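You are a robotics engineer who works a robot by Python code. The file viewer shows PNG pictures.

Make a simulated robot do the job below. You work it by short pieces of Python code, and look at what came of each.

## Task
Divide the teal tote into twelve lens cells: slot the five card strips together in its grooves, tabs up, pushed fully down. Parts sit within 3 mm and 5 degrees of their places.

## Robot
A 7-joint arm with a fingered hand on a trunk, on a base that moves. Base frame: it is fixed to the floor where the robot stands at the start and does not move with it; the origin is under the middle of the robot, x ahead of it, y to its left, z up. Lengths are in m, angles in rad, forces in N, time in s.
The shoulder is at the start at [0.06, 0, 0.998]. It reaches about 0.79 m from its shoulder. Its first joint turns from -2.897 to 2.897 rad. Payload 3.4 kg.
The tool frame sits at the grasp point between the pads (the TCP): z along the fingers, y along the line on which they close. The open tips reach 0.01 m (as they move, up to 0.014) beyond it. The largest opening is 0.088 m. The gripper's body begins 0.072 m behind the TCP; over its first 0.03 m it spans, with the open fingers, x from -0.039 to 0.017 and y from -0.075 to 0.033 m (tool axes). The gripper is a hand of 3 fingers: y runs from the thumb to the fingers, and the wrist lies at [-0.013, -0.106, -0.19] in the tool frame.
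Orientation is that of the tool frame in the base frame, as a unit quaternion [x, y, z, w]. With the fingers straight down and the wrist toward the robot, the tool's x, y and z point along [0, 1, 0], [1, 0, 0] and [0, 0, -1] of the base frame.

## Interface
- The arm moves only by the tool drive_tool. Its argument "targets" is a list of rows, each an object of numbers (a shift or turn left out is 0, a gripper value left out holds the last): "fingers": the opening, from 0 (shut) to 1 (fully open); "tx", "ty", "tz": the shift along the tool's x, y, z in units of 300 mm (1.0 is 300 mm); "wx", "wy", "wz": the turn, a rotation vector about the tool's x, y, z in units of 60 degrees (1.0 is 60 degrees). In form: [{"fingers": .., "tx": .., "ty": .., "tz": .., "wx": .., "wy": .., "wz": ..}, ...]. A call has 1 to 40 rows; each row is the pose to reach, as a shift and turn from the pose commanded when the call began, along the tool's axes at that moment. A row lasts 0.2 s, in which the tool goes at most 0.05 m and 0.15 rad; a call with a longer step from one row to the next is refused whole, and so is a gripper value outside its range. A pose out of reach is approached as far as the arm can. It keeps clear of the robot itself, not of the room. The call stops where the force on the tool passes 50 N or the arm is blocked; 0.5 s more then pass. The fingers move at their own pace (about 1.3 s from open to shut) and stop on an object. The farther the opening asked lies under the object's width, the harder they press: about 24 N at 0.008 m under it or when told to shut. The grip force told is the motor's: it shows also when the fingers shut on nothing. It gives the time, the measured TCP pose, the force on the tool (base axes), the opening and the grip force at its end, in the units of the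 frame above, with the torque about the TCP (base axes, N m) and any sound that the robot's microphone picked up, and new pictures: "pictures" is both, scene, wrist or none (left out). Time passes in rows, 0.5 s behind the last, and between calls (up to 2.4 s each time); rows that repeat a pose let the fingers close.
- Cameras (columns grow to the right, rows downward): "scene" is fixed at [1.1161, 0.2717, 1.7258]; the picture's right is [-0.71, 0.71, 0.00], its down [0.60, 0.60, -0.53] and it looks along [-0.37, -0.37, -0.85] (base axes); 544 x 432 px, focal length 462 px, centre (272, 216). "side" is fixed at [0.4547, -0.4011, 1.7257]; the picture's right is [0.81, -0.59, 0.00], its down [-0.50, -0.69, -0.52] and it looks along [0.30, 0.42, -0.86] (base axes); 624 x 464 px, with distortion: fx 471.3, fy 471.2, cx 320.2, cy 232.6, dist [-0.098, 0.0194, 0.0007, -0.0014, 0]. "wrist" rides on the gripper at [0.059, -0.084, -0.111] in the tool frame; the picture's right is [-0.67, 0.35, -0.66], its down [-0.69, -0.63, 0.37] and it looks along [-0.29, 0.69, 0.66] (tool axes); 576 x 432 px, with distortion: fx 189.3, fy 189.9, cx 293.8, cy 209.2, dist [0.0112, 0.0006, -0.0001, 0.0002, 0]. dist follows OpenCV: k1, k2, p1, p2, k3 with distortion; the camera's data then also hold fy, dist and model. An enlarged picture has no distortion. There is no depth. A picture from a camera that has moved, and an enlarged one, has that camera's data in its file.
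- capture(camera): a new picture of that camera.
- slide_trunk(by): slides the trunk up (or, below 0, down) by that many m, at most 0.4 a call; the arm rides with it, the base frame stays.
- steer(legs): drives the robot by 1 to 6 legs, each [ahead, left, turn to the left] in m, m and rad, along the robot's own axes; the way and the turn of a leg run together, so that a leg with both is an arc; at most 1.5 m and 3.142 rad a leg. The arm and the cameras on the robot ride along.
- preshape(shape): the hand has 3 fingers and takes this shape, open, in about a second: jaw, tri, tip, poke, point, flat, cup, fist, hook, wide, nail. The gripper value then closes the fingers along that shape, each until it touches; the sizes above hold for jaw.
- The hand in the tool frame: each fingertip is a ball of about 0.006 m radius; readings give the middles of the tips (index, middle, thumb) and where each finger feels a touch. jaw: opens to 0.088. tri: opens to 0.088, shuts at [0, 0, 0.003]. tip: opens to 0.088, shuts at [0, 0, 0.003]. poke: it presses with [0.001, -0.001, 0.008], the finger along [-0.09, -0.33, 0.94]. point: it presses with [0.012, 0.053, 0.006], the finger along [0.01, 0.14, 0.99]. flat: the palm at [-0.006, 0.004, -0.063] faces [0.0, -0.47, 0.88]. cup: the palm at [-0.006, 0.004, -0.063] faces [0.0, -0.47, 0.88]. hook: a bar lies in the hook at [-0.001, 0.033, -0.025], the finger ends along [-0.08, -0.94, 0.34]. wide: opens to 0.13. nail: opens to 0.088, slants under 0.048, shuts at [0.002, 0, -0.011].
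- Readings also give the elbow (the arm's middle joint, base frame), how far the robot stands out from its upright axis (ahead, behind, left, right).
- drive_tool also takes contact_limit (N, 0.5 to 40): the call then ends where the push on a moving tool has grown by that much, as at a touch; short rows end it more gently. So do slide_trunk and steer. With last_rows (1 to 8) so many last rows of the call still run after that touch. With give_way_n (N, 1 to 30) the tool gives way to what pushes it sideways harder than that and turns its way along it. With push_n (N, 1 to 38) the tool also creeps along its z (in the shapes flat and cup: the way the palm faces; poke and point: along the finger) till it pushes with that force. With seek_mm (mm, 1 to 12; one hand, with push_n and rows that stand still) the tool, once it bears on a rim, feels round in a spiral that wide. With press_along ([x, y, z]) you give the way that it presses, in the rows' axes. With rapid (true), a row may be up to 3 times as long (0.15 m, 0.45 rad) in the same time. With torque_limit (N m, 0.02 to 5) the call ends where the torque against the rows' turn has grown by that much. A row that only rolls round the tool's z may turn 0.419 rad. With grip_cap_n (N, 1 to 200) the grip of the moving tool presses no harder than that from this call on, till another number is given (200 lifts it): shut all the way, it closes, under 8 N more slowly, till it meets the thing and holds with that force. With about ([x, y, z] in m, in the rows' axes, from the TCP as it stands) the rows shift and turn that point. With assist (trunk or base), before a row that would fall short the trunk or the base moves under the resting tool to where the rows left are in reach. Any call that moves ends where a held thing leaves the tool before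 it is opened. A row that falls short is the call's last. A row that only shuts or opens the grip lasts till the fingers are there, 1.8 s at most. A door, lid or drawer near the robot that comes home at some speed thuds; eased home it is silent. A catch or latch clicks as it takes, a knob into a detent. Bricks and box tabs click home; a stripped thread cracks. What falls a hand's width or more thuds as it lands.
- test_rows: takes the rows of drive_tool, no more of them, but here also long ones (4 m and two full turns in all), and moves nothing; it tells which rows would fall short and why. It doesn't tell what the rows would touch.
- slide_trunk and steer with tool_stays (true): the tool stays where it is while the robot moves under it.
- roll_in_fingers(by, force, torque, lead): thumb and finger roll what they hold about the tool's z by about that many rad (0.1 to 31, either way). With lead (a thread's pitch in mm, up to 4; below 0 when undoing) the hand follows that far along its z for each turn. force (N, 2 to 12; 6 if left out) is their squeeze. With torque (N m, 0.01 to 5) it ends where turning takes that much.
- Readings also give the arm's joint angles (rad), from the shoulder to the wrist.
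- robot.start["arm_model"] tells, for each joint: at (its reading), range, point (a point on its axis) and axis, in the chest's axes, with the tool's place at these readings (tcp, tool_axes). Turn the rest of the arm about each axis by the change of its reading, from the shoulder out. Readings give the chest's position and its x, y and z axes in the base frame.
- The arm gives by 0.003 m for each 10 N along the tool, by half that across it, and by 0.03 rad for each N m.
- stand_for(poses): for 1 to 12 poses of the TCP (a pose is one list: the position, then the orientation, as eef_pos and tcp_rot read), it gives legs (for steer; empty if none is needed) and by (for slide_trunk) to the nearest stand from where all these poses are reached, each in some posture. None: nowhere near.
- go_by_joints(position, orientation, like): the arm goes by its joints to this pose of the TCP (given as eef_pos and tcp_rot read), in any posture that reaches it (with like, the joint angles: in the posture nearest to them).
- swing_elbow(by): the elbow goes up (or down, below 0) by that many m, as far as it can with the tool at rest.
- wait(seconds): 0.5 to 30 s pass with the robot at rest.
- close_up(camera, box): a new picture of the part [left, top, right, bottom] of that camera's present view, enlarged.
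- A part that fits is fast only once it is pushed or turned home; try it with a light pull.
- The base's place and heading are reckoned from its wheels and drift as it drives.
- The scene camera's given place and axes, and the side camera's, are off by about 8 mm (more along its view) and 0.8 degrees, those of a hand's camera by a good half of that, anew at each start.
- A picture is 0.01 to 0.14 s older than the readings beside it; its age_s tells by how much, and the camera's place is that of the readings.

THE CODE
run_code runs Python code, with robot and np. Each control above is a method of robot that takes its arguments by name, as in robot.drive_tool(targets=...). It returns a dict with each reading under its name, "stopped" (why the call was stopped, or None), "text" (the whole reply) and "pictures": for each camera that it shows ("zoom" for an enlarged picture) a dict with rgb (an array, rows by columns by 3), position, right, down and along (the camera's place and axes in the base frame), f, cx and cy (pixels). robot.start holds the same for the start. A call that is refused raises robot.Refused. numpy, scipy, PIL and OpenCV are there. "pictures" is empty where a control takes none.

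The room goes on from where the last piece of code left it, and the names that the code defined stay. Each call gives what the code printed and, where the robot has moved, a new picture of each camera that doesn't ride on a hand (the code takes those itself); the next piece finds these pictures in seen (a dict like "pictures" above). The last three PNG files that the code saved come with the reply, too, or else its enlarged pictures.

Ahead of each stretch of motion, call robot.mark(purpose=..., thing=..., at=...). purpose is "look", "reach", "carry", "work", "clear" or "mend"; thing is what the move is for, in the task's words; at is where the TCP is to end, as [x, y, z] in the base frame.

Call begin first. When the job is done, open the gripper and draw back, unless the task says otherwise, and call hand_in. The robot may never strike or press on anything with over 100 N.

Request:
begin()

```text
The code runs in /workdir/runs/start0.
time_s: 0.0
eef_pos: [0.3019, -0.2514, 1.0749]
tcp_rot: [0.707, 0.707, 0.001, 0.0]
force: [0.1, 0.7, -0.3]
ft_torque: [-0.02, 0.02, -0.02]
gripper_width: 0.0877
gripper_force: 0.0
shape: jaw
fingertips: [[0.0058, 0.0484, 0.0018], [-0.0098, 0.0494, 0.0028], [-0.0005, -0.0507, 0.0015]]
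joint angles: [0.494, -0.223, -0.508, 1.855, 0.471, 1.155, -1.133]
elbow: [0.0258, 0.0012, 1.2592]
trunk travel left (down, up): [-0.471, 0.119]
robot x, y, heading: [0.0017, 0.0005, 0.001]
stands out: [0.366, 0.245, 0.237, 0.31]
chest position: [-0.0009, 0.0004, 0.9985]
chest axes: [[1.0, 0.0, 0.0008], [0.0, 1.0, -0.0002], [-0.0008, 0.0002, 1.0]]
at 0 s; pictures: scene, side
```

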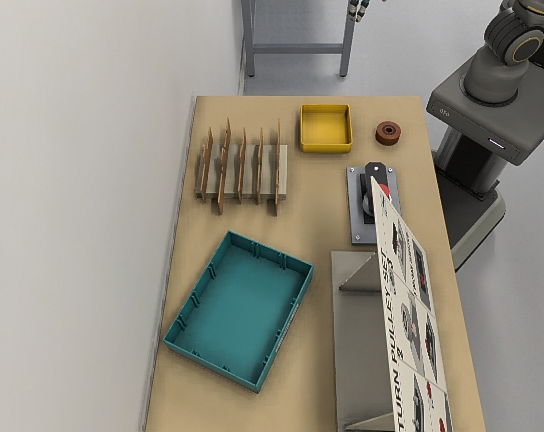

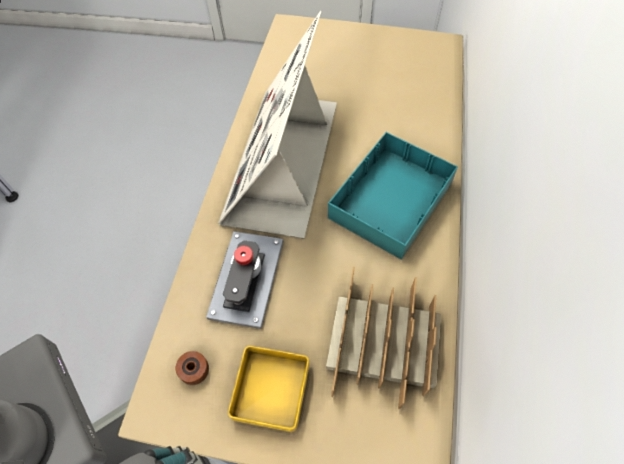

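```python
print(robot.start.keys())
print(robot.start['arm_model'])
for k,v in robot.start['pictures'].items():
    print(k, {a:b for a,b in v.items() if a!='rgb'})
from PIL import Image
def save(p,name):
    Image.fromarray(p['rgb'].astype(np.uint8)).save(name)
z1=robot.close_up(camera='scene',box=[180,105,300,225])
z2=robot.close_up(camera='side',box=[315,260,455,420])
z3=robot.close_up(camera='scene',box=[155,225,325,400])
for z in (z1,z2,z3):
    p=z['pictures']['zoom']; print(p['rgb'].shape,{a:b for a,b in p.items() if a!='rgb'})
save(z1['pictures']['zoom'],'a.png');save(z2['pictures']['zoom'],'b.png');save(z3['pictures']['zoom'],'c.png')
```

```text
dict_keys(['stopped', 'text', 'time_s', 'eef_pos', 'tcp_rot', 'force', 'ft_torque', 'gripper_width', 'gripper_force', 'shape', 'fingertips', 'joint angles', 'elbow', 'trunk travel left (down, up)', 'robot x, y, heading', 'stands out', 'chest position', 'chest axes', 'pictures', 'arm_model'])
{'at': [0.49463, -0.22305, -0.50807, 1.85581, 0.47054, 1.15541, -1.13289], 'range': [[-2.86234, 2.86234], [-1.46608, 2.05949], [-2.56563, 2.56563], [0.03491, 2.56563], [-2.86234, 2.86234], [-2.00713, 2.00713], [-3.00197, 3.00197]], 'point': [[0.0606, -0.0002, -0.1532], [0.0608, -0.0002, 0.0003], [0.0456, 0.008, 0.0765], [0.028, -0.0015, 0.2609], [0.0816, -0.0884, 0.2859], [0.1983, -0.2634, 0.267], [0.2404, -0.2634, 0.2111]], 'axis': [[-0.0008, 0.0002, -1.0], [0.4747, 0.8801, -0.0002], [-0.1939, 0.1048, 0.9754], [0.8324, 0.5437, 0.1071], [0.5526, -0.8286, -0.0894], [0.7238, 0.424, 0.5444], [0.6011, 0.0001, -0.7992]], 'slides': [False, False, False, False, False, False, False], 'tcp': [0.3041, -0.2507, 0.0771], 'tool_axes': [[0.0001, 1.0, 0.0001], [1.0, -0.0001, -0.0009], [-0.0009, 0.0001, -1.0]]}
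scene {'position': array([1.1161, 0.2717, 1.7258]), 'right': array([-0.7076,  0.7066,  0.    ]), 'down': array([ 0.6007,  0.6015, -0.5267]), 'along': array([-0.3722, -0.3727, -0.8501]), 'f': 462.2, 'cx': 272.0, 'cy': 216.0, 'age_s': 0.107}
wrist {'position': array([ 0.218 , -0.1913,  1.1864]), 'right': array([ 0.3477, -0.6704,  0.6555]), 'down': array([-0.6291, -0.6852, -0.3672]), 'along': array([ 0.6953, -0.2847, -0.66  ]), 'f': 189.3, 'cx': 293.8, 'cy': 209.2, 'fy': 189.9, 'dist': array([ 0.0112,  0.0006, -0.0001,  0.0002,  0.    ]), 'model': 'radial', 'age_s': 0.017}
side {'position': array([ 0.4547, -0.4011,  1.7257]), 'right': array([ 0.8109, -0.5852,  0.    ]), 'down': array([-0.5009, -0.6941, -0.5171]), 'along': array([ 0.3026,  0.4193, -0.8559]), 'f': 471.3, 'cx': 320.2, 'cy': 232.6, 'fy': 471.2, 'dist': array([-0.098 ,  0.0194,  0.0007, -0.0014,  0.    ]), 'model': 'radial', 'age_s': 0.08}
(432, 544, 3) {'position': array([1.1161, 0.2717, 1.7258]), 'right': array([-0.7076,  0.7066,  0.    ]), 'down': array([ 0.6007,  0.6015, -0.5267]), 'along': array([-0.3722, -0.3727, -0.8501]), 'f': 1663.8, 'cx': 387.2, 'cy': 399.6, 'age_s': 0.107}
(458, 624, 3) {'position': array([ 0.4547, -0.4011,  1.7257]), 'right': array([ 0.8109, -0.5852,  0.    ]), 'down': array([-0.5009, -0.6941, -0.5171]), 'along': array([ 0.3026,  0.4193, -0.8559]), 'f': 1313.3, 'cx': 126.5, 'cy': -76.4, 'age_s': 0.08}
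(432, 544, 3) {'position': array([1.1161, 0.2717, 1.7258]), 'right': array([-0.7076,  0.7066,  0.    ]), 'down': array([ 0.6007,  0.6015, -0.5267]), 'along': array([-0.3722, -0.3727, -0.8501]), 'f': 1140.9, 'cx': 351.0, 'cy': -22.2, 'age_s': 0.107}
at 0 s; pictures: a.png, b.png, c.png
```

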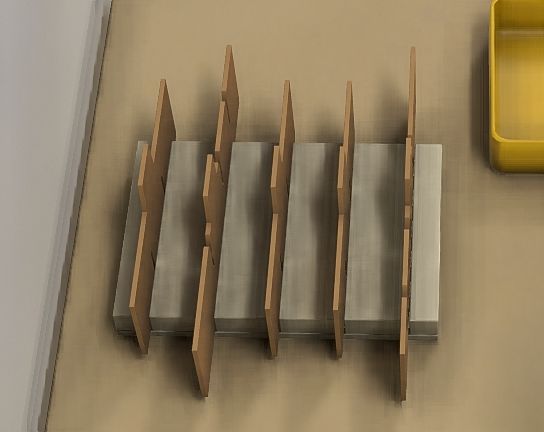

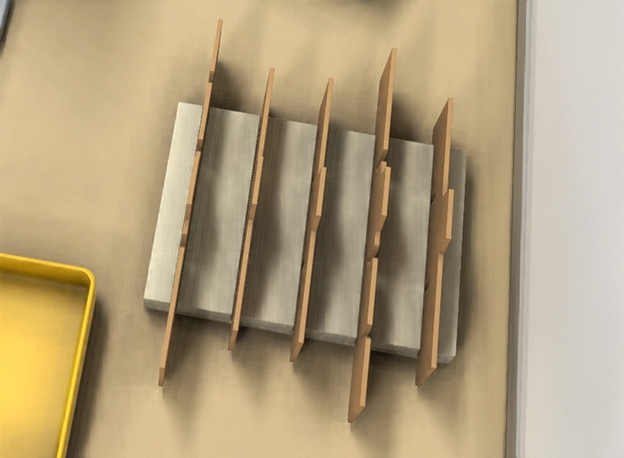

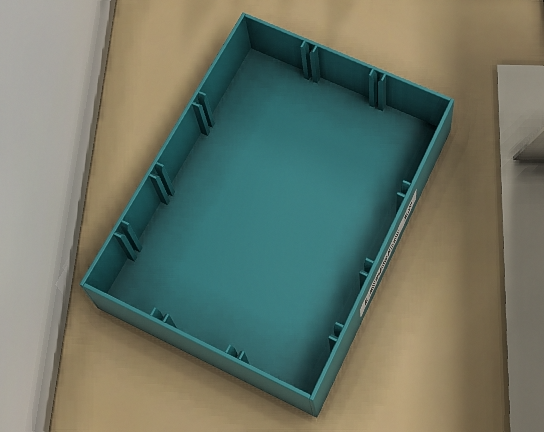

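```python
w=robot.capture(camera='wrist')
save(w['pictures']['wrist'],'a.png')
z2=robot.close_up(camera='side',box=[320,125,465,265])
save(z2['pictures']['zoom'],'b.png')
z3=robot.close_up(camera='side',box=[380,270,450,415])
save(z3['pictures']['zoom'],'c.png')
print(robot.start['text'])
```

```text
time_s: 0.0
eef_pos: [0.3019, -0.2514, 1.0749]
tcp_rot: [0.707, 0.707, 0.001, 0.0]
force: [0.1, 0.7, -0.3]
ft_torque: [-0.02, 0.02, -0.02]
gripper_width: 0.0877
gripper_force: 0.0
shape: jaw
fingertips: [[0.0058, 0.0484, 0.0018], [-0.0098, 0.0494, 0.0028], [-0.0005, -0.0507, 0.0015]]
joint angles: [0.494, -0.223, -0.508, 1.855, 0.471, 1.155, -1.133]
elbow: [0.0258, 0.0012, 1.2592]
trunk travel left (down, up): [-0.471, 0.119]
robot x, y, heading: [0.0017, 0.0005, 0.001]
stands out: [0.366, 0.245, 0.237, 0.31]
chest position: [-0.0009, 0.0004, 0.9985]
chest axes: [[1.0, 0.0, 0.0008], [0.0, 1.0, -0.0002], [-0.0008, 0.0002, 1.0]]
at 0 s; pictures: a.png, b.png, c.png
```

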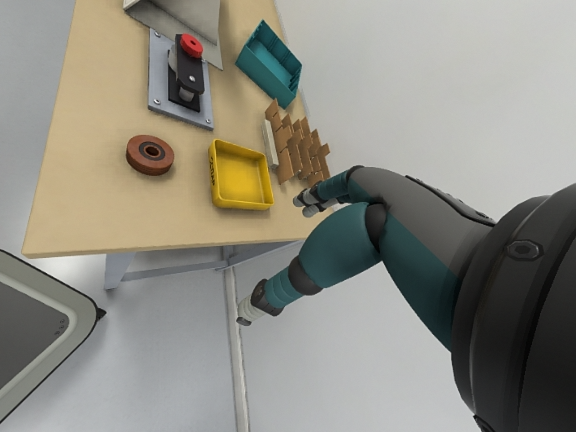

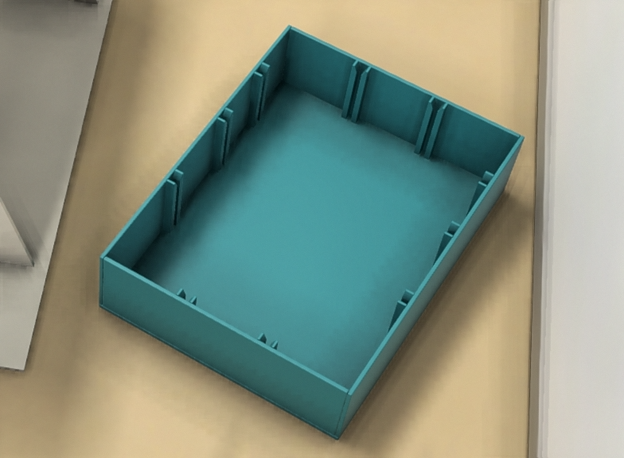

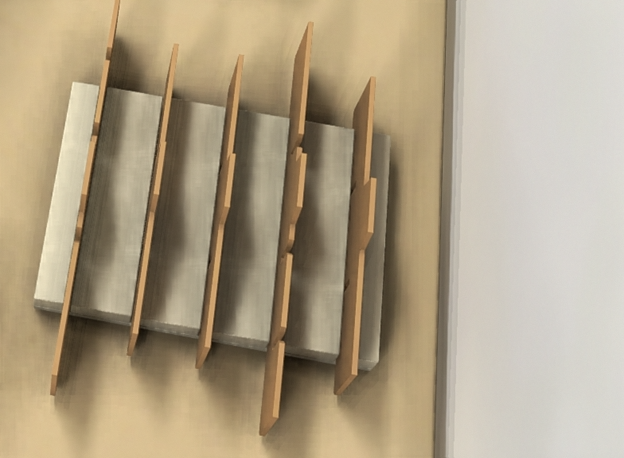

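```python
z=robot.close_up(camera='wrist',box=[250,90,350,200])
save(z['pictures']['zoom'],'a.png')
print({a:b for a,b in z['pictures']['zoom'].items() if a!='rgb'})
z=robot.close_up(camera='wrist',box=[225,15,320,115])
save(z['pictures']['zoom'],'b.png')
print({a:b for a,b in z['pictures']['zoom'].items() if a!='rgb'})
```

```text
{'position': array([ 0.218 , -0.1913,  1.1864]), 'right': array([ 0.3477, -0.6704,  0.6555]), 'down': array([-0.6291, -0.6852, -0.3672]), 'along': array([ 0.6953, -0.2847, -0.66  ]), 'f': 755.0, 'cx': 263.2, 'cy': 471.6, 'age_s': 0.017}
{'position': array([ 0.218 , -0.1913,  1.1864]), 'right': array([ 0.3477, -0.6704,  0.6555]), 'down': array([-0.6291, -0.6852, -0.3672]), 'along': array([ 0.6953, -0.2847, -0.66  ]), 'f': 842.5, 'cx': 382.3, 'cy': 851.2, 'age_s': 0.017}
at 0 s; pictures: a.png, b.png
```

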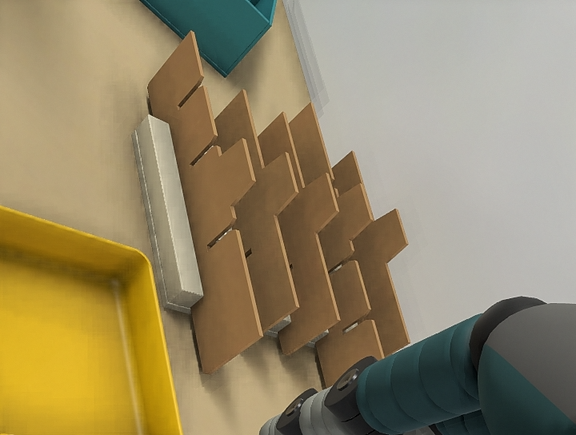

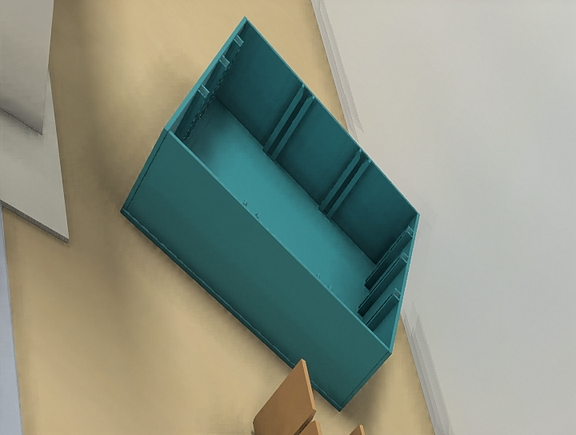

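```python
import cv2, pickle
from scipy.spatial.transform import Rotation as Rot
from scipy.optimize import least_squares
np.set_printoptions(precision=4,suppress=True,linewidth=160)
Z={}
def zoom(name,cam,box,fn=None):
    p=robot.close_up(camera=cam,box=box)['pictures']['zoom']; p['cam']=cam
    Z[name]=p
    if fn: save(p,fn)
    return p
def Rc(p): 
    R=np.array([p['right'],p['down'],p['along']],float)
    U,S,Vt=np.linalg.svd(R); return U@Vt
def ray(p,uv):
    if 'dist' in p:
        K=np.array([[p['f'],0,p['cx']],[0,p['fy'],p['cy']],[0,0,1]])
        n=cv2.undistortPoints(np.array([[uv]],float),K,np.array(p['dist']))[0,0]
    else: n=[(uv[0]-p['cx'])/p['f'],(uv[1]-p['cy'])/p['f']]
    d=Rc(p).T@np.array([n[0],n[1],1.]); return np.array(p['position'],float),d/np.linalg.norm(d)
def tri(obs):
    A=np.zeros((3,3));b=np.zeros(3);rs=[]
    for p,uv in obs:
        o,d=ray(p,uv);M=np.eye(3)-np.outer(d,d);A+=M;b+=M@o;rs.append((o,M))
    X=np.linalg.solve(A,b); return X,[np.linalg.norm(M@(X-o)) for o,M in rs]
sc_t=zoom('sc_t','scene',[155,225,325,400]); sd_t=zoom('sd_t','side',[320,125,465,265]); w_t=zoom('w_t','wrist',[225,15,320,115])
sc_r=zoom('sc_r','scene',[180,105,300,225]); sd_r=zoom('sd_r','side',[315,260,455,420]); w_r=zoom('w_r','wrist',[250,90,350,200])
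for n,a,b,c in [('A',(244,13),(349,393),(391,352)),('B',(454,100),(101,258),(165,130)),('C',(314,401),(290,26),(246,17)),('D',(81,285),(523,137),(419,213))]:
    print(n,tri([(sc_t,a),(sd_t,b)]),tri([(sc_t,a),(sd_t,b),(w_t,c)]))
for n,a,b,c in [('L1 near',(413,48),(161,369),(262,336)),('L1 far',(403,352),(220,20),(193,32)),('L2 near',(229,46),(361,406),None),('L2 far',(196,349),(394,49),None),('S1 near',(350,81),(233,333),None),('S1 far',(337,311),(272,69),None)]:
    print(n,tri([(sc_r,a),(sd_r,b)]))
```

```text
A (array([ 0.8533, -0.1236,  0.9209]), [np.float64(0.006130591696228655), np.float64(0.006130591696228689)]) (array([ 0.8535, -0.1233,  0.9253]), [np.float64(0.006873288893680303), np.float64(0.006197626742452999), np.float64(0.0025092347988327443)])
B (array([0.7906, 0.0485, 0.9181]), [np.float64(0.00778635517947751), np.float64(0.007786355179477706)]) (array([0.7916, 0.0479, 0.9245]), [np.float64(0.00874895872732806), np.float64(0.008159314302952823), np.float64(0.0035587469202707557)])
C (array([1.0225, 0.133 , 0.9136]), [np.float64(0.006547661472858718), np.float64(0.006547661472858574)]) (array([1.0219, 0.131 , 0.9243]), [np.float64(0.008830848864597163), np.float64(0.007930922257088517), np.float64(0.005673023094634781)])
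D (array([ 1.0844, -0.0408,  0.916 ]), [np.float64(0.005029228296043803), np.float64(0.0050292282960440055)]) (array([ 1.0833, -0.0409,  0.9242]), [np.float64(0.006947528560427091), np.float64(0.005976508634560223), np.float64(0.004529118826901474)])
L1 near (array([ 0.5686, -0.2643,  0.9245]), [np.float64(0.008190384144263475), np.float64(0.008190384144263426)])
L1 far (array([ 0.7403, -0.1022,  0.9224]), [np.float64(0.007421927107389987), np.float64(0.007421927107390085)])
L2 near (array([ 0.6511, -0.3502,  0.9248]), [np.float64(0.007217664570471494), np.float64(0.007217664570471367)])
L2 far (array([ 0.8225, -0.1889,  0.9217]), [np.float64(0.006817929932477863), np.float64(0.0068179299324781575)])
S1 near (array([ 0.6166, -0.2731,  0.9237]), [np.float64(0.007618991324963689), np.float64(0.007618991324963633)])
S1 far (array([ 0.7463, -0.1511,  0.9207]), [np.float64(0.007555092945185868), np.float64(0.007555092945186158)])
at 0 s; pictures: 013_zoom.png, 014_zoom.png, 015_zoom.png
```

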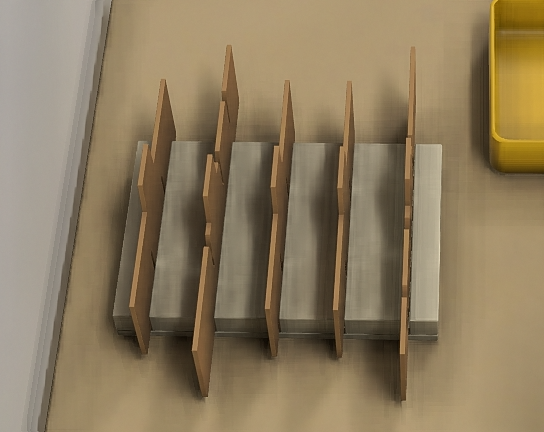

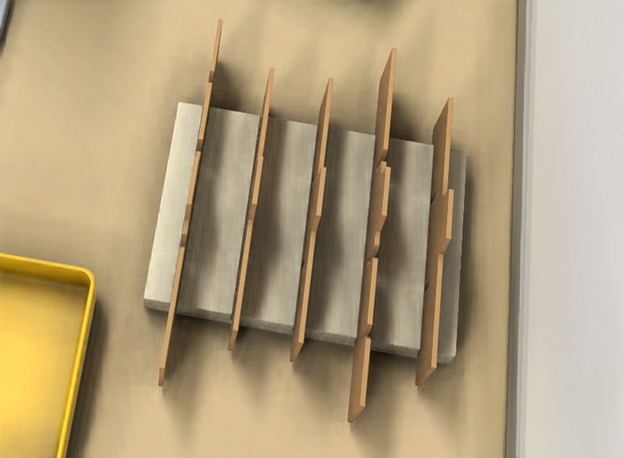

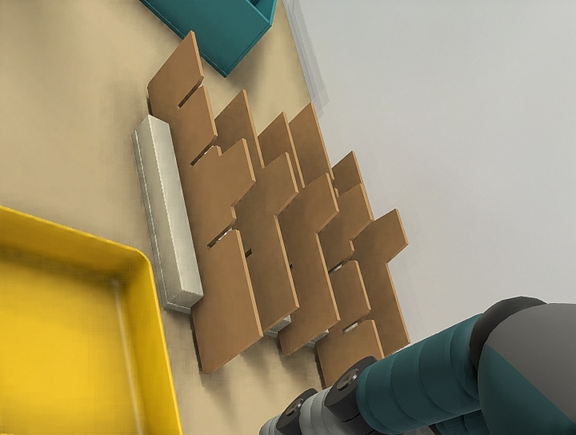

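```python
S0=robot.start['pictures']
sc,sd,w0=S0['scene'],S0['side'],S0['wrist']
def onz(p,uv,z):
    o,d=ray(p,uv); return o+d*(z-o[2])/d[2]
print('corner near robot',tri([(sc,(421,96)),(sd,(119,435)),(w0,(22,254))]))
print('poster top near',tri([(sc,(372,176)),(sd,(278,153))]))
print('poster base near/wall',tri([(sc,(331,251)),(sd,(305,234))]))
print('red knob',tri([(sc,(384,190)),(sd,(243,254))]))
print('pulley',tri([(sc,(388,130)),(sd,(191,366)),(w0,(152,151))]))
print('yellow',tri([(sc,(351,104)),(sd,(229,417))]))
print('plate screw',tri([(sc,(353,171)),(sd,(255,319)),(w0,(209,121))]))
for uv in [(421,96),(196,96),(146,431),(483,431)]: print(uv,onz(sc,uv,0.86))
for uv in [(119,435),(275,15),(464,35),(452,463),(222,219),(320,13)]: print(uv,onz(sd,uv,0.86))
im=Image.fromarray(sc['rgb']).resize((1088,864),Image.LANCZOS); im.save('a.png')
im=Image.fromarray(sd['rgb']).resize((1248,928),Image.LANCZOS); im.save('b.png')
im=Image.fromarray(w0['rgb']).resize((1152,864),Image.LANCZOS); im.save('c.png')
```

```text
corner near robot (array([ 0.2275, -0.0975,  0.8724]), [np.float64(0.0162279430588643), np.float64(0.014917456021891772), np.float64(0.0024121798350218884)])
poster top near (array([0.6946, 0.0647, 1.1283]), [np.float64(0.008381808679895986), np.float64(0.00838180867989589)])
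poster base near/wall (array([0.7228, 0.0391, 0.8729]), [np.float64(0.008301454925607347), np.float64(0.008301454925607441)])
red knob (array([0.5771, 0.0396, 0.9442]), [np.float64(0.012866916267510152), np.float64(0.012866916267510128)])
pulley (array([ 0.3937, -0.0742,  0.8945]), [np.float64(0.010136228994938476), np.float64(0.011181318393741835), np.float64(0.001940391570781513)])
yellow (array([ 0.401 , -0.19  ,  0.9027]), [np.float64(0.014616783517564381), np.float64(0.01461678351756452)])
plate screw (array([ 0.5373, -0.0618,  0.8821]), [np.float64(0.011219889342279115), np.float64(0.009182058661137962), np.float64(0.003035339407123713)])
(421, 96) [ 0.1982 -0.0937  0.86  ]
(196, 96) [ 0.6163 -0.5112  0.86  ]
(146, 431) [1.1953 0.046  0.86  ]
(483, 431) [0.7874 0.4533 0.86  ]
(119, 435) [ 0.2333 -0.1067  0.86  ]
(275, 15) [1.1057 0.7374 0.86  ]
(464, 35) [1.5131 0.3308 0.86  ]
(452, 463) [ 0.6752 -0.4786  0.86  ]
(222, 219) [0.6066 0.1772 0.86  ]
(320, 13) [1.2235 0.6645 0.86  ]
at 0 s; pictures: a.png, b.png, c.png
```

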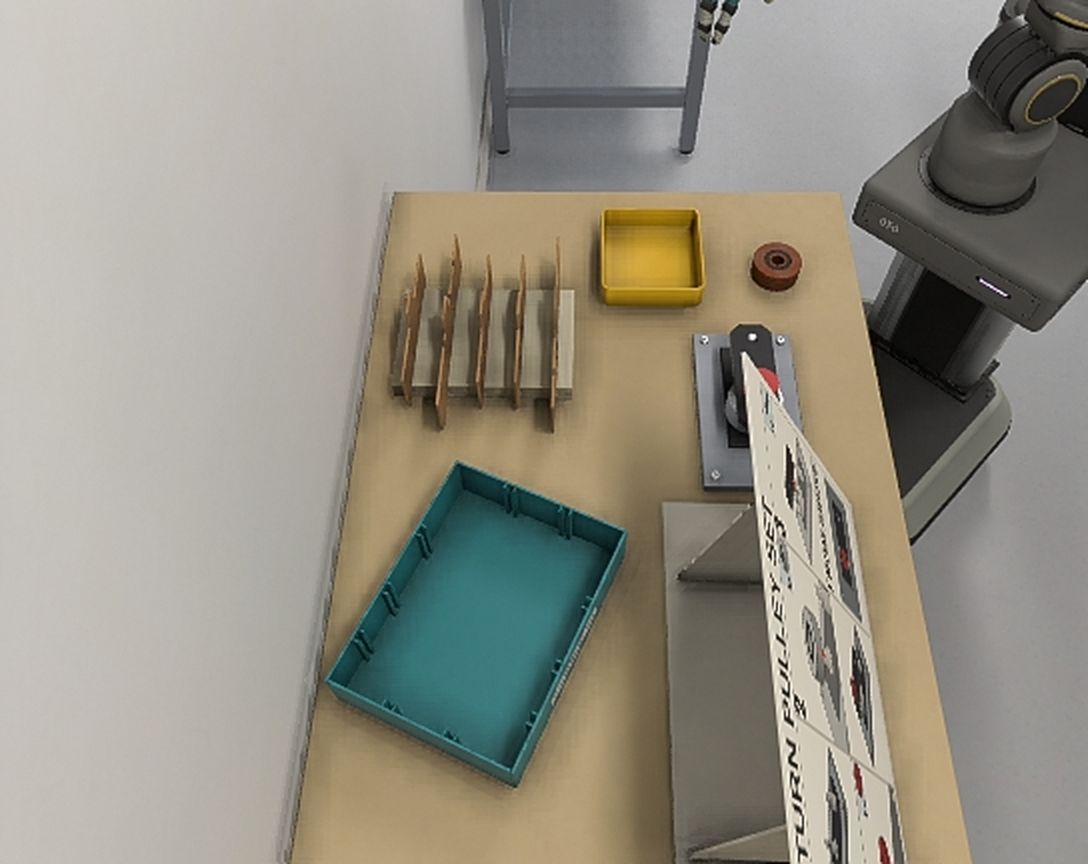

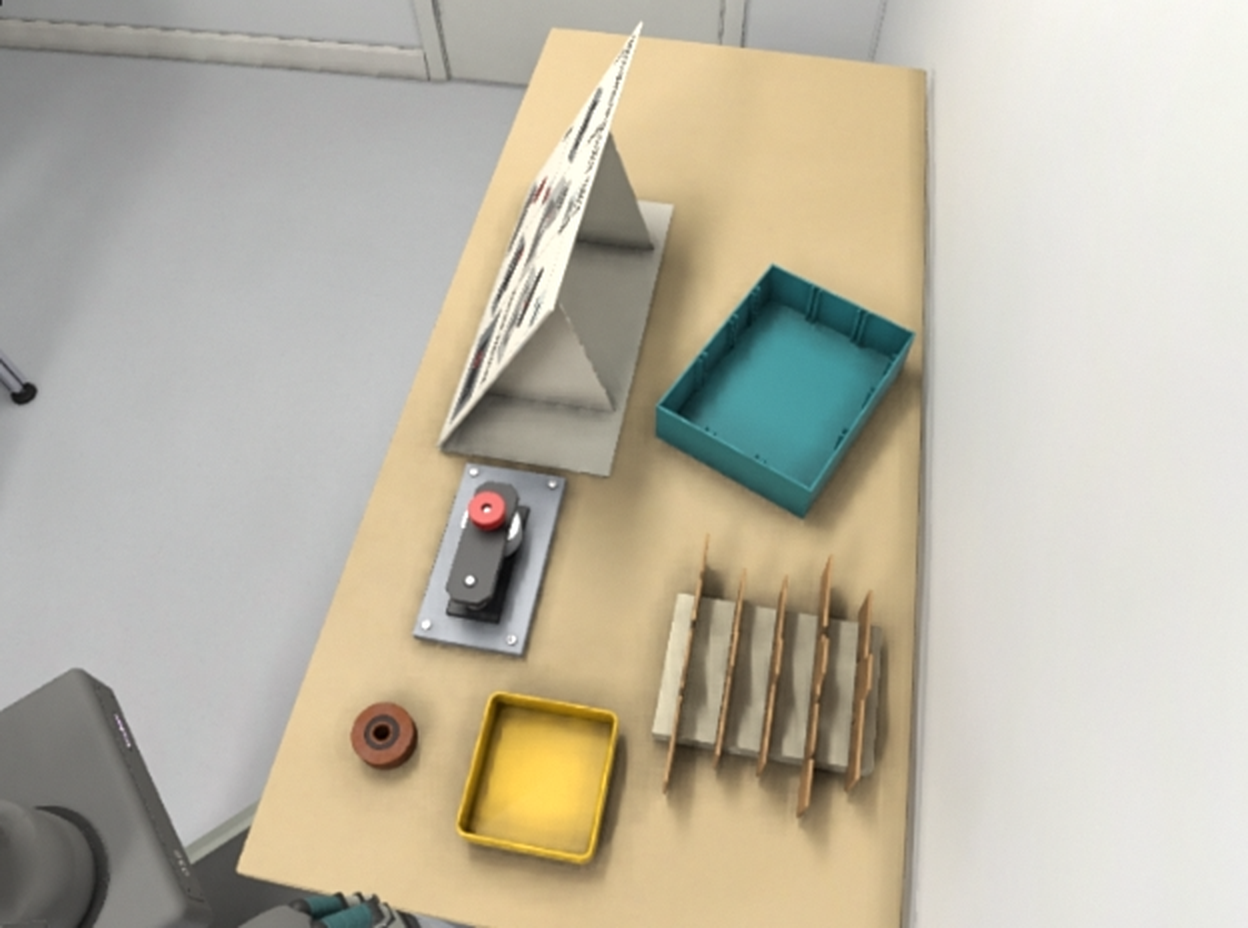

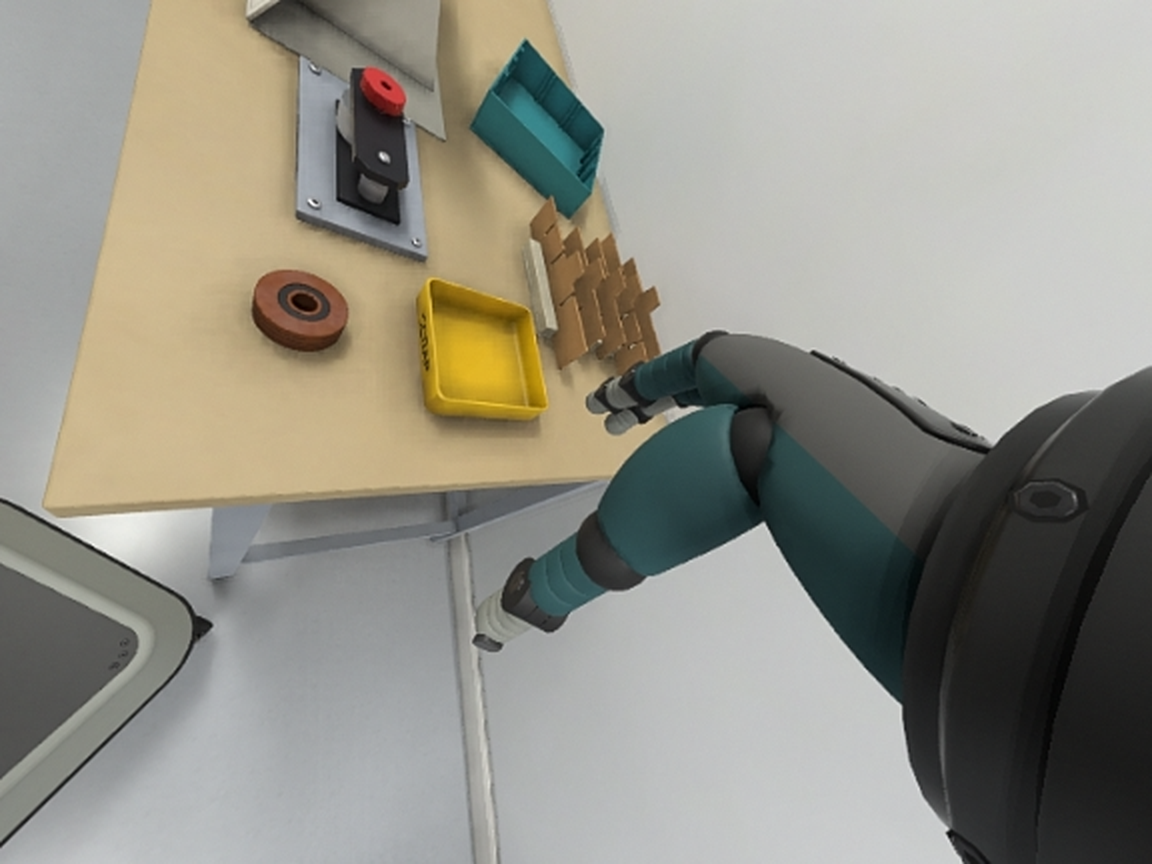

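```python
import time
def mosaic(cam,box,scale=6,tile=None):
    tw,th={'scene':(90,72),'side':(104,77),'wrist':(96,72)}[cam]
    if tile: tw,th=tile
    l,t,r,b=box
    nx=max(1,int(np.ceil((r-l-6)/(tw-6)))); ny=max(1,int(np.ceil((b-t-6)/(th-6))))
    xs=np.linspace(l,r-tw,nx) if nx>1 else [(l+r-tw)/2]; ys=np.linspace(t,b-th,ny) if ny>1 else [(t+b-th)/2]
    ps=[robot.close_up(camera=cam,box=[int(round(x)),int(round(y)),int(round(x))+tw,int(round(y))+th])['pictures']['zoom'] for y in ys for x in xs]
    f={'scene':462.2,'side':471.3,'wrist':189.3}[cam]*scale
    x0=min(-p['cx']/p['f'] for p in ps); x1=max((p['rgb'].shape[1]-1-p['cx'])/p['f'] for p in ps)
    y0=min(-p['cy']/p['f'] for p in ps); y1=max((p['rgb'].shape[0]-1-p['cy'])/p['f'] for p in ps)
    W=int((x1-x0)*f);H=int((y1-y0)*f);cx=-x0*f;cy=-y0*f
    acc=np.zeros((H,W,3));wt=np.zeros((H,W))
    for p in ps:
        s=f/p['f'];M=np.array([[s,0,cx-s*p['cx']],[0,s,cy-s*p['cy']]])
        h,w=p['rgb'].shape[:2]
        ww=np.minimum.outer(np.minimum(np.arange(h),np.arange(h)[::-1]),np.minimum(np.arange(w),np.arange(w)[::-1])).astype(np.float32)
        ww=np.clip(ww-1,0,20)
        a=cv2.warpAffine(p['rgb'].astype(np.float32),M,(W,H),flags=cv2.INTER_CUBIC,borderMode=cv2.BORDER_REPLICATE); m=cv2.warpAffine(ww,M,(W,H))
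        acc+=a*m[...,None];wt+=m
    img=np.clip(acc/np.maximum(wt,1e-6)[...,None],0,255).astype(np.uint8)
    q={k:ps[0][k] for k in ('position','right','down','along')}; q.update(f=f,cx=cx,cy=cy,rgb=img,cam=cam)
    return q
t=time.time()
Z['sc_T']=mosaic('scene',[158,226,320,398]); Z['sd_T']=mosaic('side',[322,126,464,264]); Z['sc_R']=mosaic('scene',[190,110,296,222],scale=8)
print(time.time()-t)
for k,fn in (('sc_T','a.png'),('sd_T','b.png'),('sc_R','c.png')):
    save(Z[k],fn); print(k,Z[k]['rgb'].shape,Z[k]['f'],Z[k]['cx'],Z[k]['cy'])
```

```text
14.784502029418945
sc_T (1031, 975, 3) 2773.2 686.049477100613 -60.00432744320231
sd_T (839, 871, 3) 2827.8 -7.471746054727088 650.1755574989069
sc_R (894, 852, 3) 3697.6 658.7141723764876 848.0611611972593
at 0 s; pictures: a.png, b.png, c.png
```

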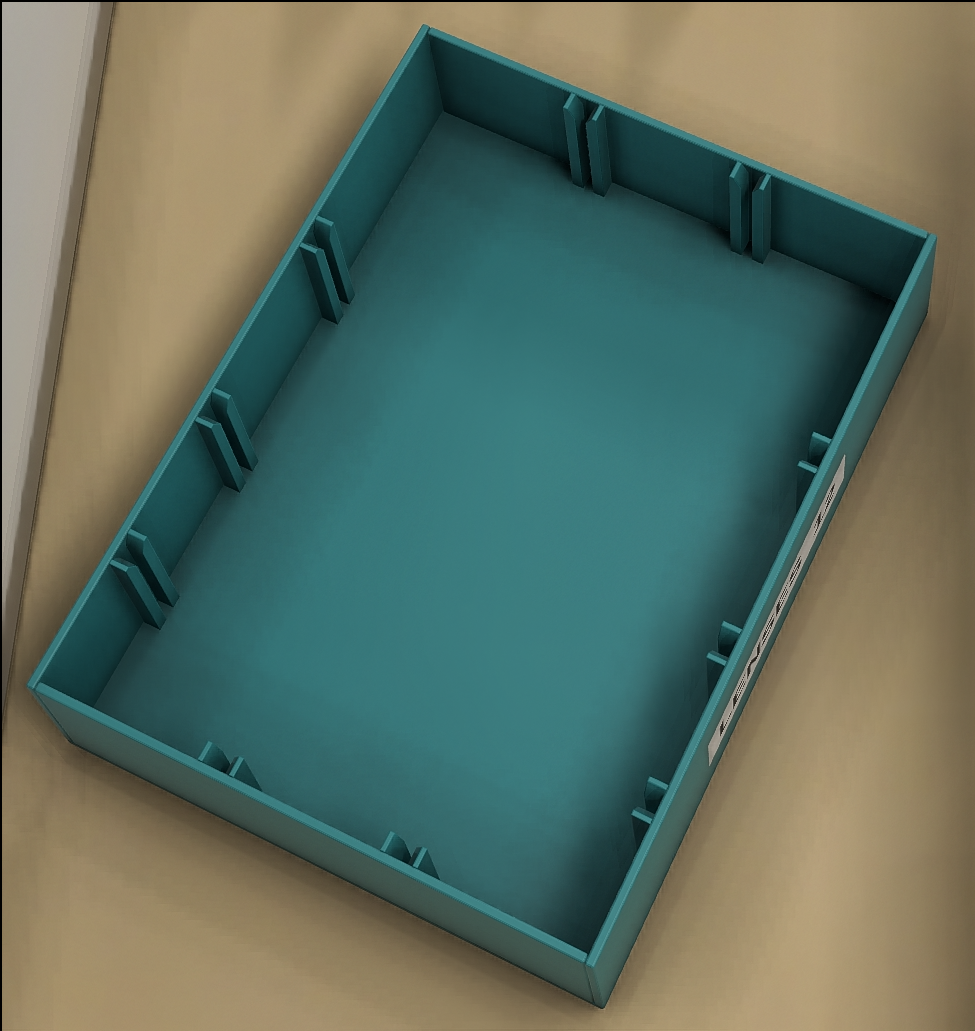

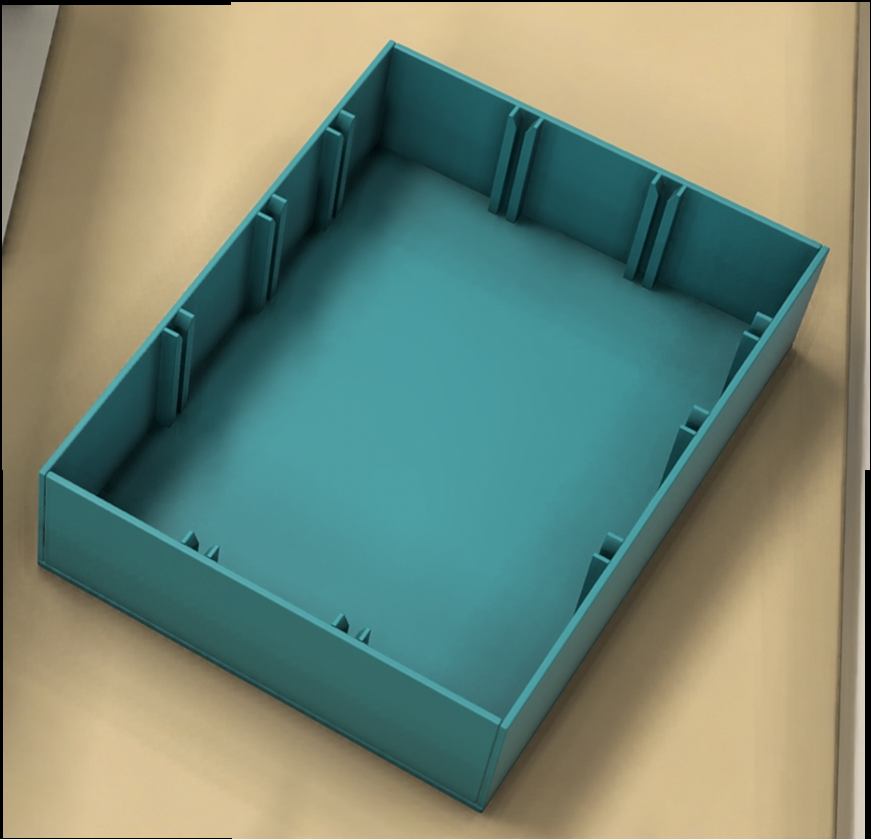

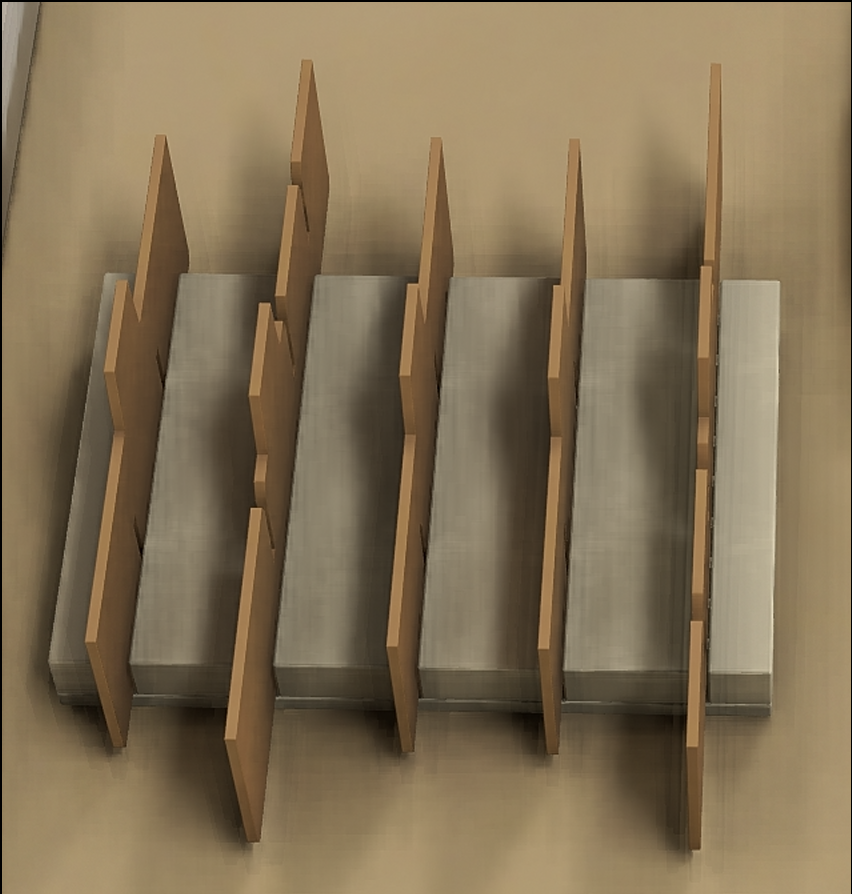

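```python
Z['sd_R']=mosaic('side',[320,262,448,414],scale=7)
Z['w0_R']=mosaic('wrist',[255,92,337,190],scale=10)
Z['w0_T']=mosaic('wrist',[228,15,310,115],scale=8)
for k,fn in (('sd_R','a.png'),('w0_R','b.png'),('w0_T','c.png')):
    save(Z[k],fn); print(k,Z[k]['rgb'].shape,Z[k]['f'],Z[k]['cx'],Z[k]['cy'])
```

```text
sd_R (1090, 935, 3) 3299.1 10.632008445695659 -205.7539137351314
w0_R (980, 958, 3) 1893.0 458.00000000000006 1168.5452228179659
w0_T (794, 764, 3) 1514.4 580.0593190593191 1537.0643094696309
at 0 s; pictures: a.png, b.png, c.png
```

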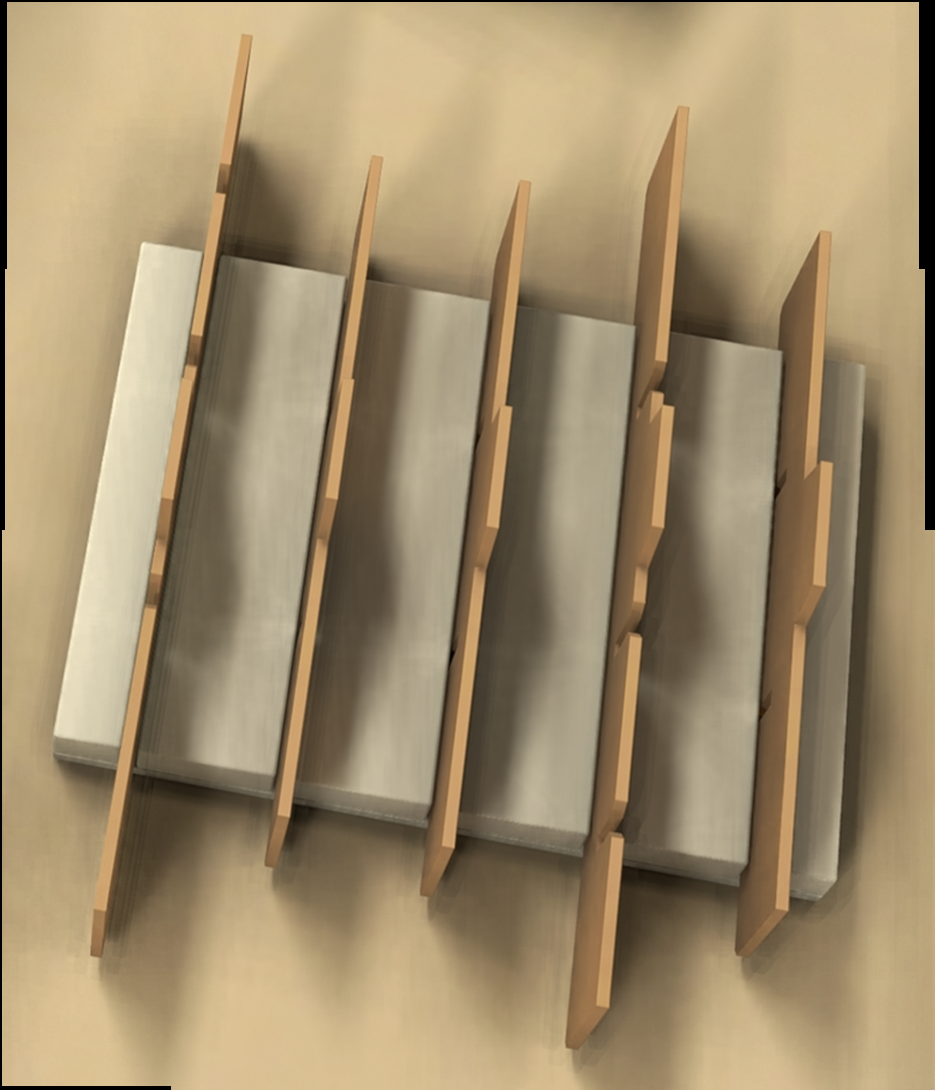

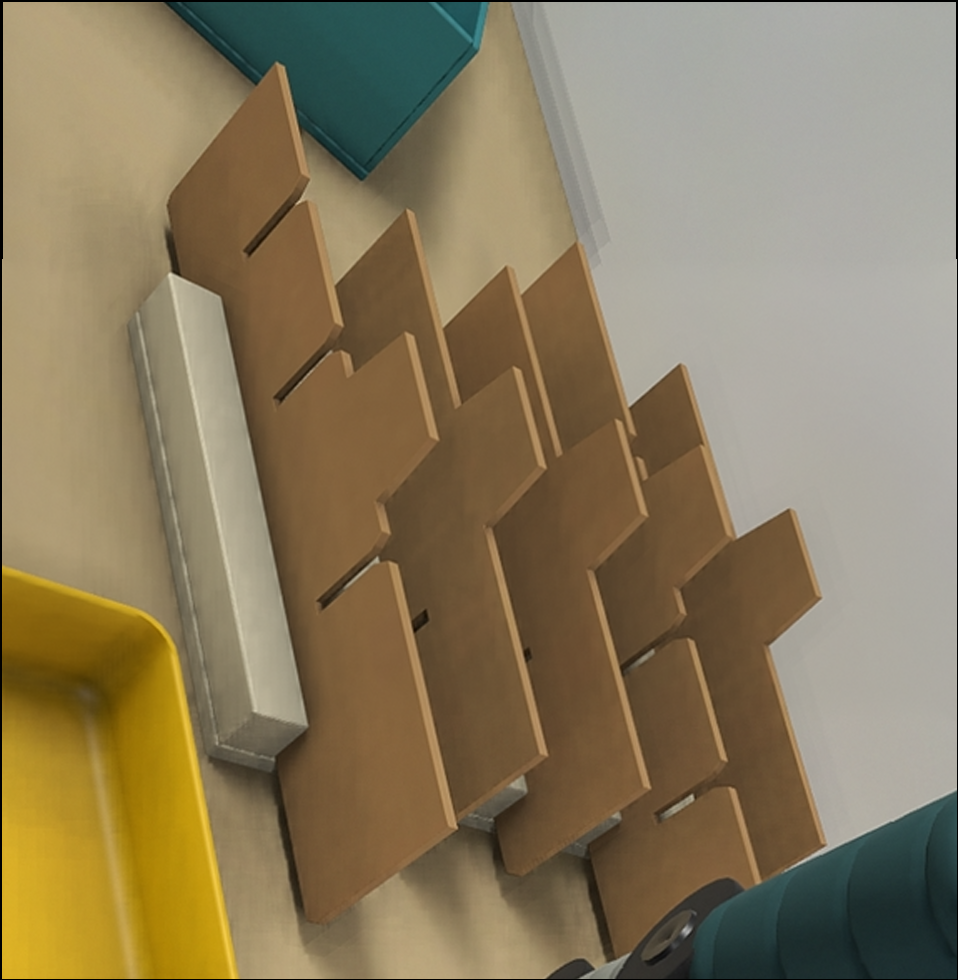

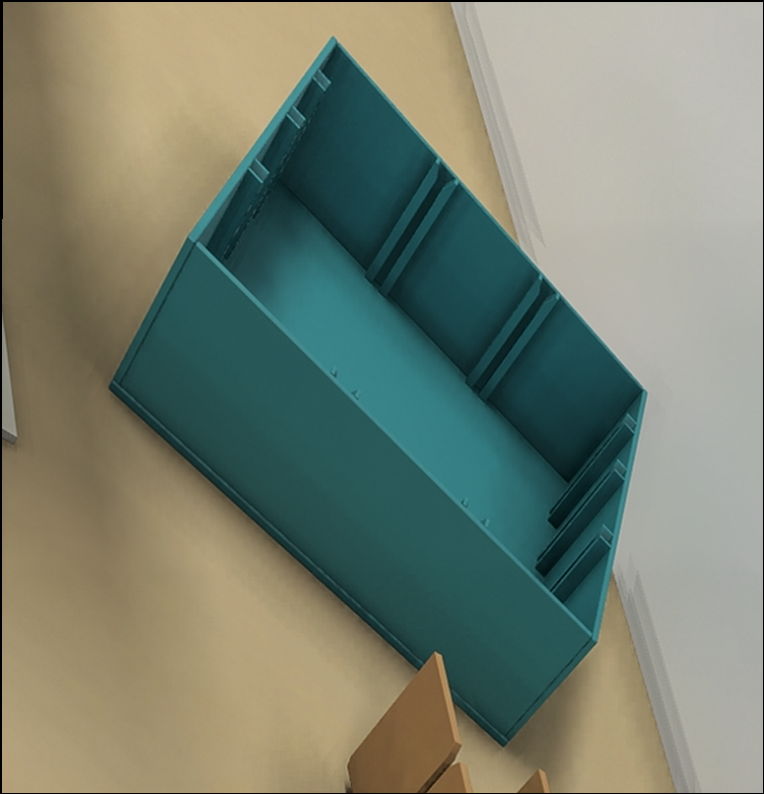

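```python
def proj_raw(p,X,corr=None):
    R=Rc(p);o=np.array(p['position'],float)
    if corr is not None:
        o=o+R.T@corr[:3]; R=Rot.from_rotvec(corr[3:]).as_matrix()@R
    Y=(np.atleast_2d(X)-o)@R.T
    x=Y[:,0]/Y[:,2];y=Y[:,1]/Y[:,2]
    if 'dist' in p:
        k1,k2,p1,p2,k3=p['dist'];r2=x*x+y*y;g=1+k1*r2+k2*r2**2
        x,y=x*g+2*p1*x*y+p2*(r2+2*x*x),y*g+p1*(r2+2*y*y)+2*p2*x*y
    return np.c_[p['f']*x+p['cx'],p.get('fy',p['f'])*y+p['cy']]
tote_obs={'sc_T':{'A':(424,25),'B':(937,237),'C':(593,966),'D':(28,686),'Cb':(603,1009),'Db':(70,742),'Bb':(927,316)},
'sd_T':{'C':(391,40),'D':(829,250),'A':(505,727),'B':(39,473),'Ab':(482,812),'Bb':(38,566),'Db':(793,349)},
'w0_T':{'C':(333,37),'D':(647,392),'A':(597,642),'B':(190,238),'Bb':(108,386),'Ab':(504,747)},
'w0_R':{'A':(479,48),'Ab':(363,180)}}
strip_obs={'sc_R':{'L1':[(716,64),(693,738),(706,267),(704,357)],'S1':[(575,139),(544,648),(558,286),(554,377)],'S2':[(436,138),(392,646),(413,284),(405,375)],'L2':[(307,60),(231,739),(265,303),(254,395)],'S3':[(161,135),(91,642),(122,282),(110,373)]},
'sd_R':{'L1':[(100,910),(247,35),(168,499),(187,379)],'S1':[(283,817),(377,156),(331,499),(348,379)],'S2':[(448,848),(525,181),(493,527),(506,407)],'L2':[(603,1007),(683,107),(658,527),(668,406)],'S3':[(782,909),(825,232),(819,586),(826,462)]},
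'w0_R':{'L1':[(454,828),(280,64),(435,441),(409,334)],'S1':[(544,757),(410,210),(542,467),(517,368)],'S2':[(646,788),(510,267),(644,517),(619,420)],'L2':[None,(581,244),(732,539),None],'S3':[(823,845),(682,364),(818,598),(791,510)]}}
names=['L1','S1','S2','L2','S3']
def Rz(a): return Rot.from_euler('z',a).as_matrix()
P0=dict(scene=np.zeros(6),side=np.zeros(6),wrist=np.zeros(6),tote=np.array([.937,.003,.345,.865,.246,.184,.058]),
 sdim=np.array([.238,.178,.925,.02,.03]),tabL=np.array([-.01]),
 L1=np.array([.654,-.183,.756,0]),S1=np.array([.681,-.212,.756,0]),S2=np.array([.709,-.24,.756,0]),L2=np.array([.737,-.27,.756,0]),S3=np.array([.765,-.298,.756,0]))
def pack(P): return np.concatenate([P[k] for k in P])
def unpack(x,P):
    o={};i=0
    for k in P: o[k]=x[i:i+len(P[k])];i+=len(P[k])
    return o
def totept(P,n):
    x,y,a,z,L,W,H=P['tote'];s={'A':(-1,-1),'B':(-1,1),'C':(1,1),'D':(1,-1)}[n[0]]
    return np.array([x,y,z])+Rz(a)@np.array([s[0]*L/2,s[1]*W/2,0 if len(n)>1 else H])
def strippts(P,n):
    LL,LS,zt,th,tw=P['sdim'];x,y,a,tl=P[n];L=LL if n[0]=='L' else LS
    c={'L1':P['tabL'][0],'L2':-P['tabL'][0]}.get(n,0)
    return np.array([x,y,zt])+np.array([[-L/2,0,0],[L/2,0,0],[c-tw/2,tl*th,th],[c+tw/2,tl*th,th]])@Rz(a).T
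def res(x):
    P=unpack(x,P0);r=[]
    for im,d in tote_obs.items():
        for n,uv in d.items(): r+=list((proj_raw(Z[im],totept(P,n),P[Z[im]['cam']])[0]-uv)/1.5)
    for im,d in strip_obs.items():
        for n,uvs in d.items():
            q=proj_raw(Z[im],strippts(P,n),P[Z[im]['cam']])
            for a,b in zip(q,uvs):
                if b is not None: r+=list((a-b)/1.0)
    for c,s in (('scene',1),('side',1),('wrist',.55)):
        r+=list(P[c][:3]/(np.array([.005,.005,.008])*s))+list(P[c][3:]/(.009*s))
    return np.array(r)
sol=least_squares(res,pack(P0),x_scale=0.01);P=unpack(sol.x,P0)
for k in P: print(k,P[k])
print(np.sqrt(np.mean(sol.fun**2)),np.abs(sol.fun).max()); print(sol.fun.round(1))
```

```text
scene [ 0.0028  0.0035  0.0046  0.0008  0.0182 -0.0132]
side [-0.0012 -0.0002 -0.0056 -0.0061 -0.0017 -0.0091]
wrist [ 0.0012  0.0001  0.0011  0.0055 -0.0033  0.0076]
tote [0.9465 0.0013 0.3409 0.8622 0.2446 0.1848 0.059 ]
sdim [0.2375 0.1783 0.9221 0.0217 0.032 ]
tabL [-0.0072]
L1 [ 0.6624 -0.1845  0.7529 -0.0026]
S1 [ 0.6898 -0.2134  0.7517 -0.0023]
S2 [ 0.7171 -0.2426  0.751  -0.0053]
L2 [ 0.7444 -0.2718  0.7519 -0.0064]
S3 [ 0.7716 -0.3008  0.7517 -0.0028]
0.8101685758494573 5.133509141249874
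[-0.3  0.4 -0.3 -0.2  0.3  0.5 -0.6 -0.3  0.5  0.1 -0.1  0.   0.  -1.9  0.2  0.8  0.  -0.3  1.4  1.   1.  -1.1 -0.5  0.7  0.5 -1.3 -1.4 -0.5  0.6 -0.5  0.2
  0.6 -0.7 -0.1 -0.4 -1.6  0.9  0.6 -0.8 -0.4 -0.7  1.1 -1.   0.1 -0.9 -0.4  0.4  5.1 -0.1 -1.3 -1.1 -0.1 -0.4  0.1  0.3 -0.3  1.1 -0.6 -0.5  0.2  0.5 -0.2
  0.5 -0.4 -0.1 -0.1 -0.3  0.5 -0.3  1.   0.1 -1.8 -0.4 -0.1  0.1  0.1  0.4  0.6  0.6 -0.4  0.7 -0.9 -0.2 -0.6 -0.3  0.7 -1.1  1.5 -1.   0.3  0.1  0.2 -0.
 -0.4 -0.   0.   0.1 -0.2  0.1 -0.3 -0.4 -0.5  0.4 -0.2 -0.5  0.5  0.5 -0.7  0.1 -1.2  0.6  0.3  0.   1.2  0.7  0.9 -0.2  0.8  0.  -1.4 -0.1 -0.8  0.4 -0.4
 -0.6  0.3  0.8  0.9 -0.5 -1.3  0.3  0.6  0.1 -1.3  0.3 -0.   0.2  1.  -0.5  0.7  1.5  0.8  0.3 -0.4  0.3 -1.  -0.9  1.  -0.9 -0.5 -2.  -0.9  1.   0.1  1.
  0.1  0.3 -0.4  0.5  0.1  0.6  0.7  0.6  0.1  2.  -1.5 -0.2 -0.  -0.7 -0.7 -0.2 -1.   0.4  0.   0.3  1.1 -0.7  1.5]
at 0 s; pictures: none, as the robot has not moved
```

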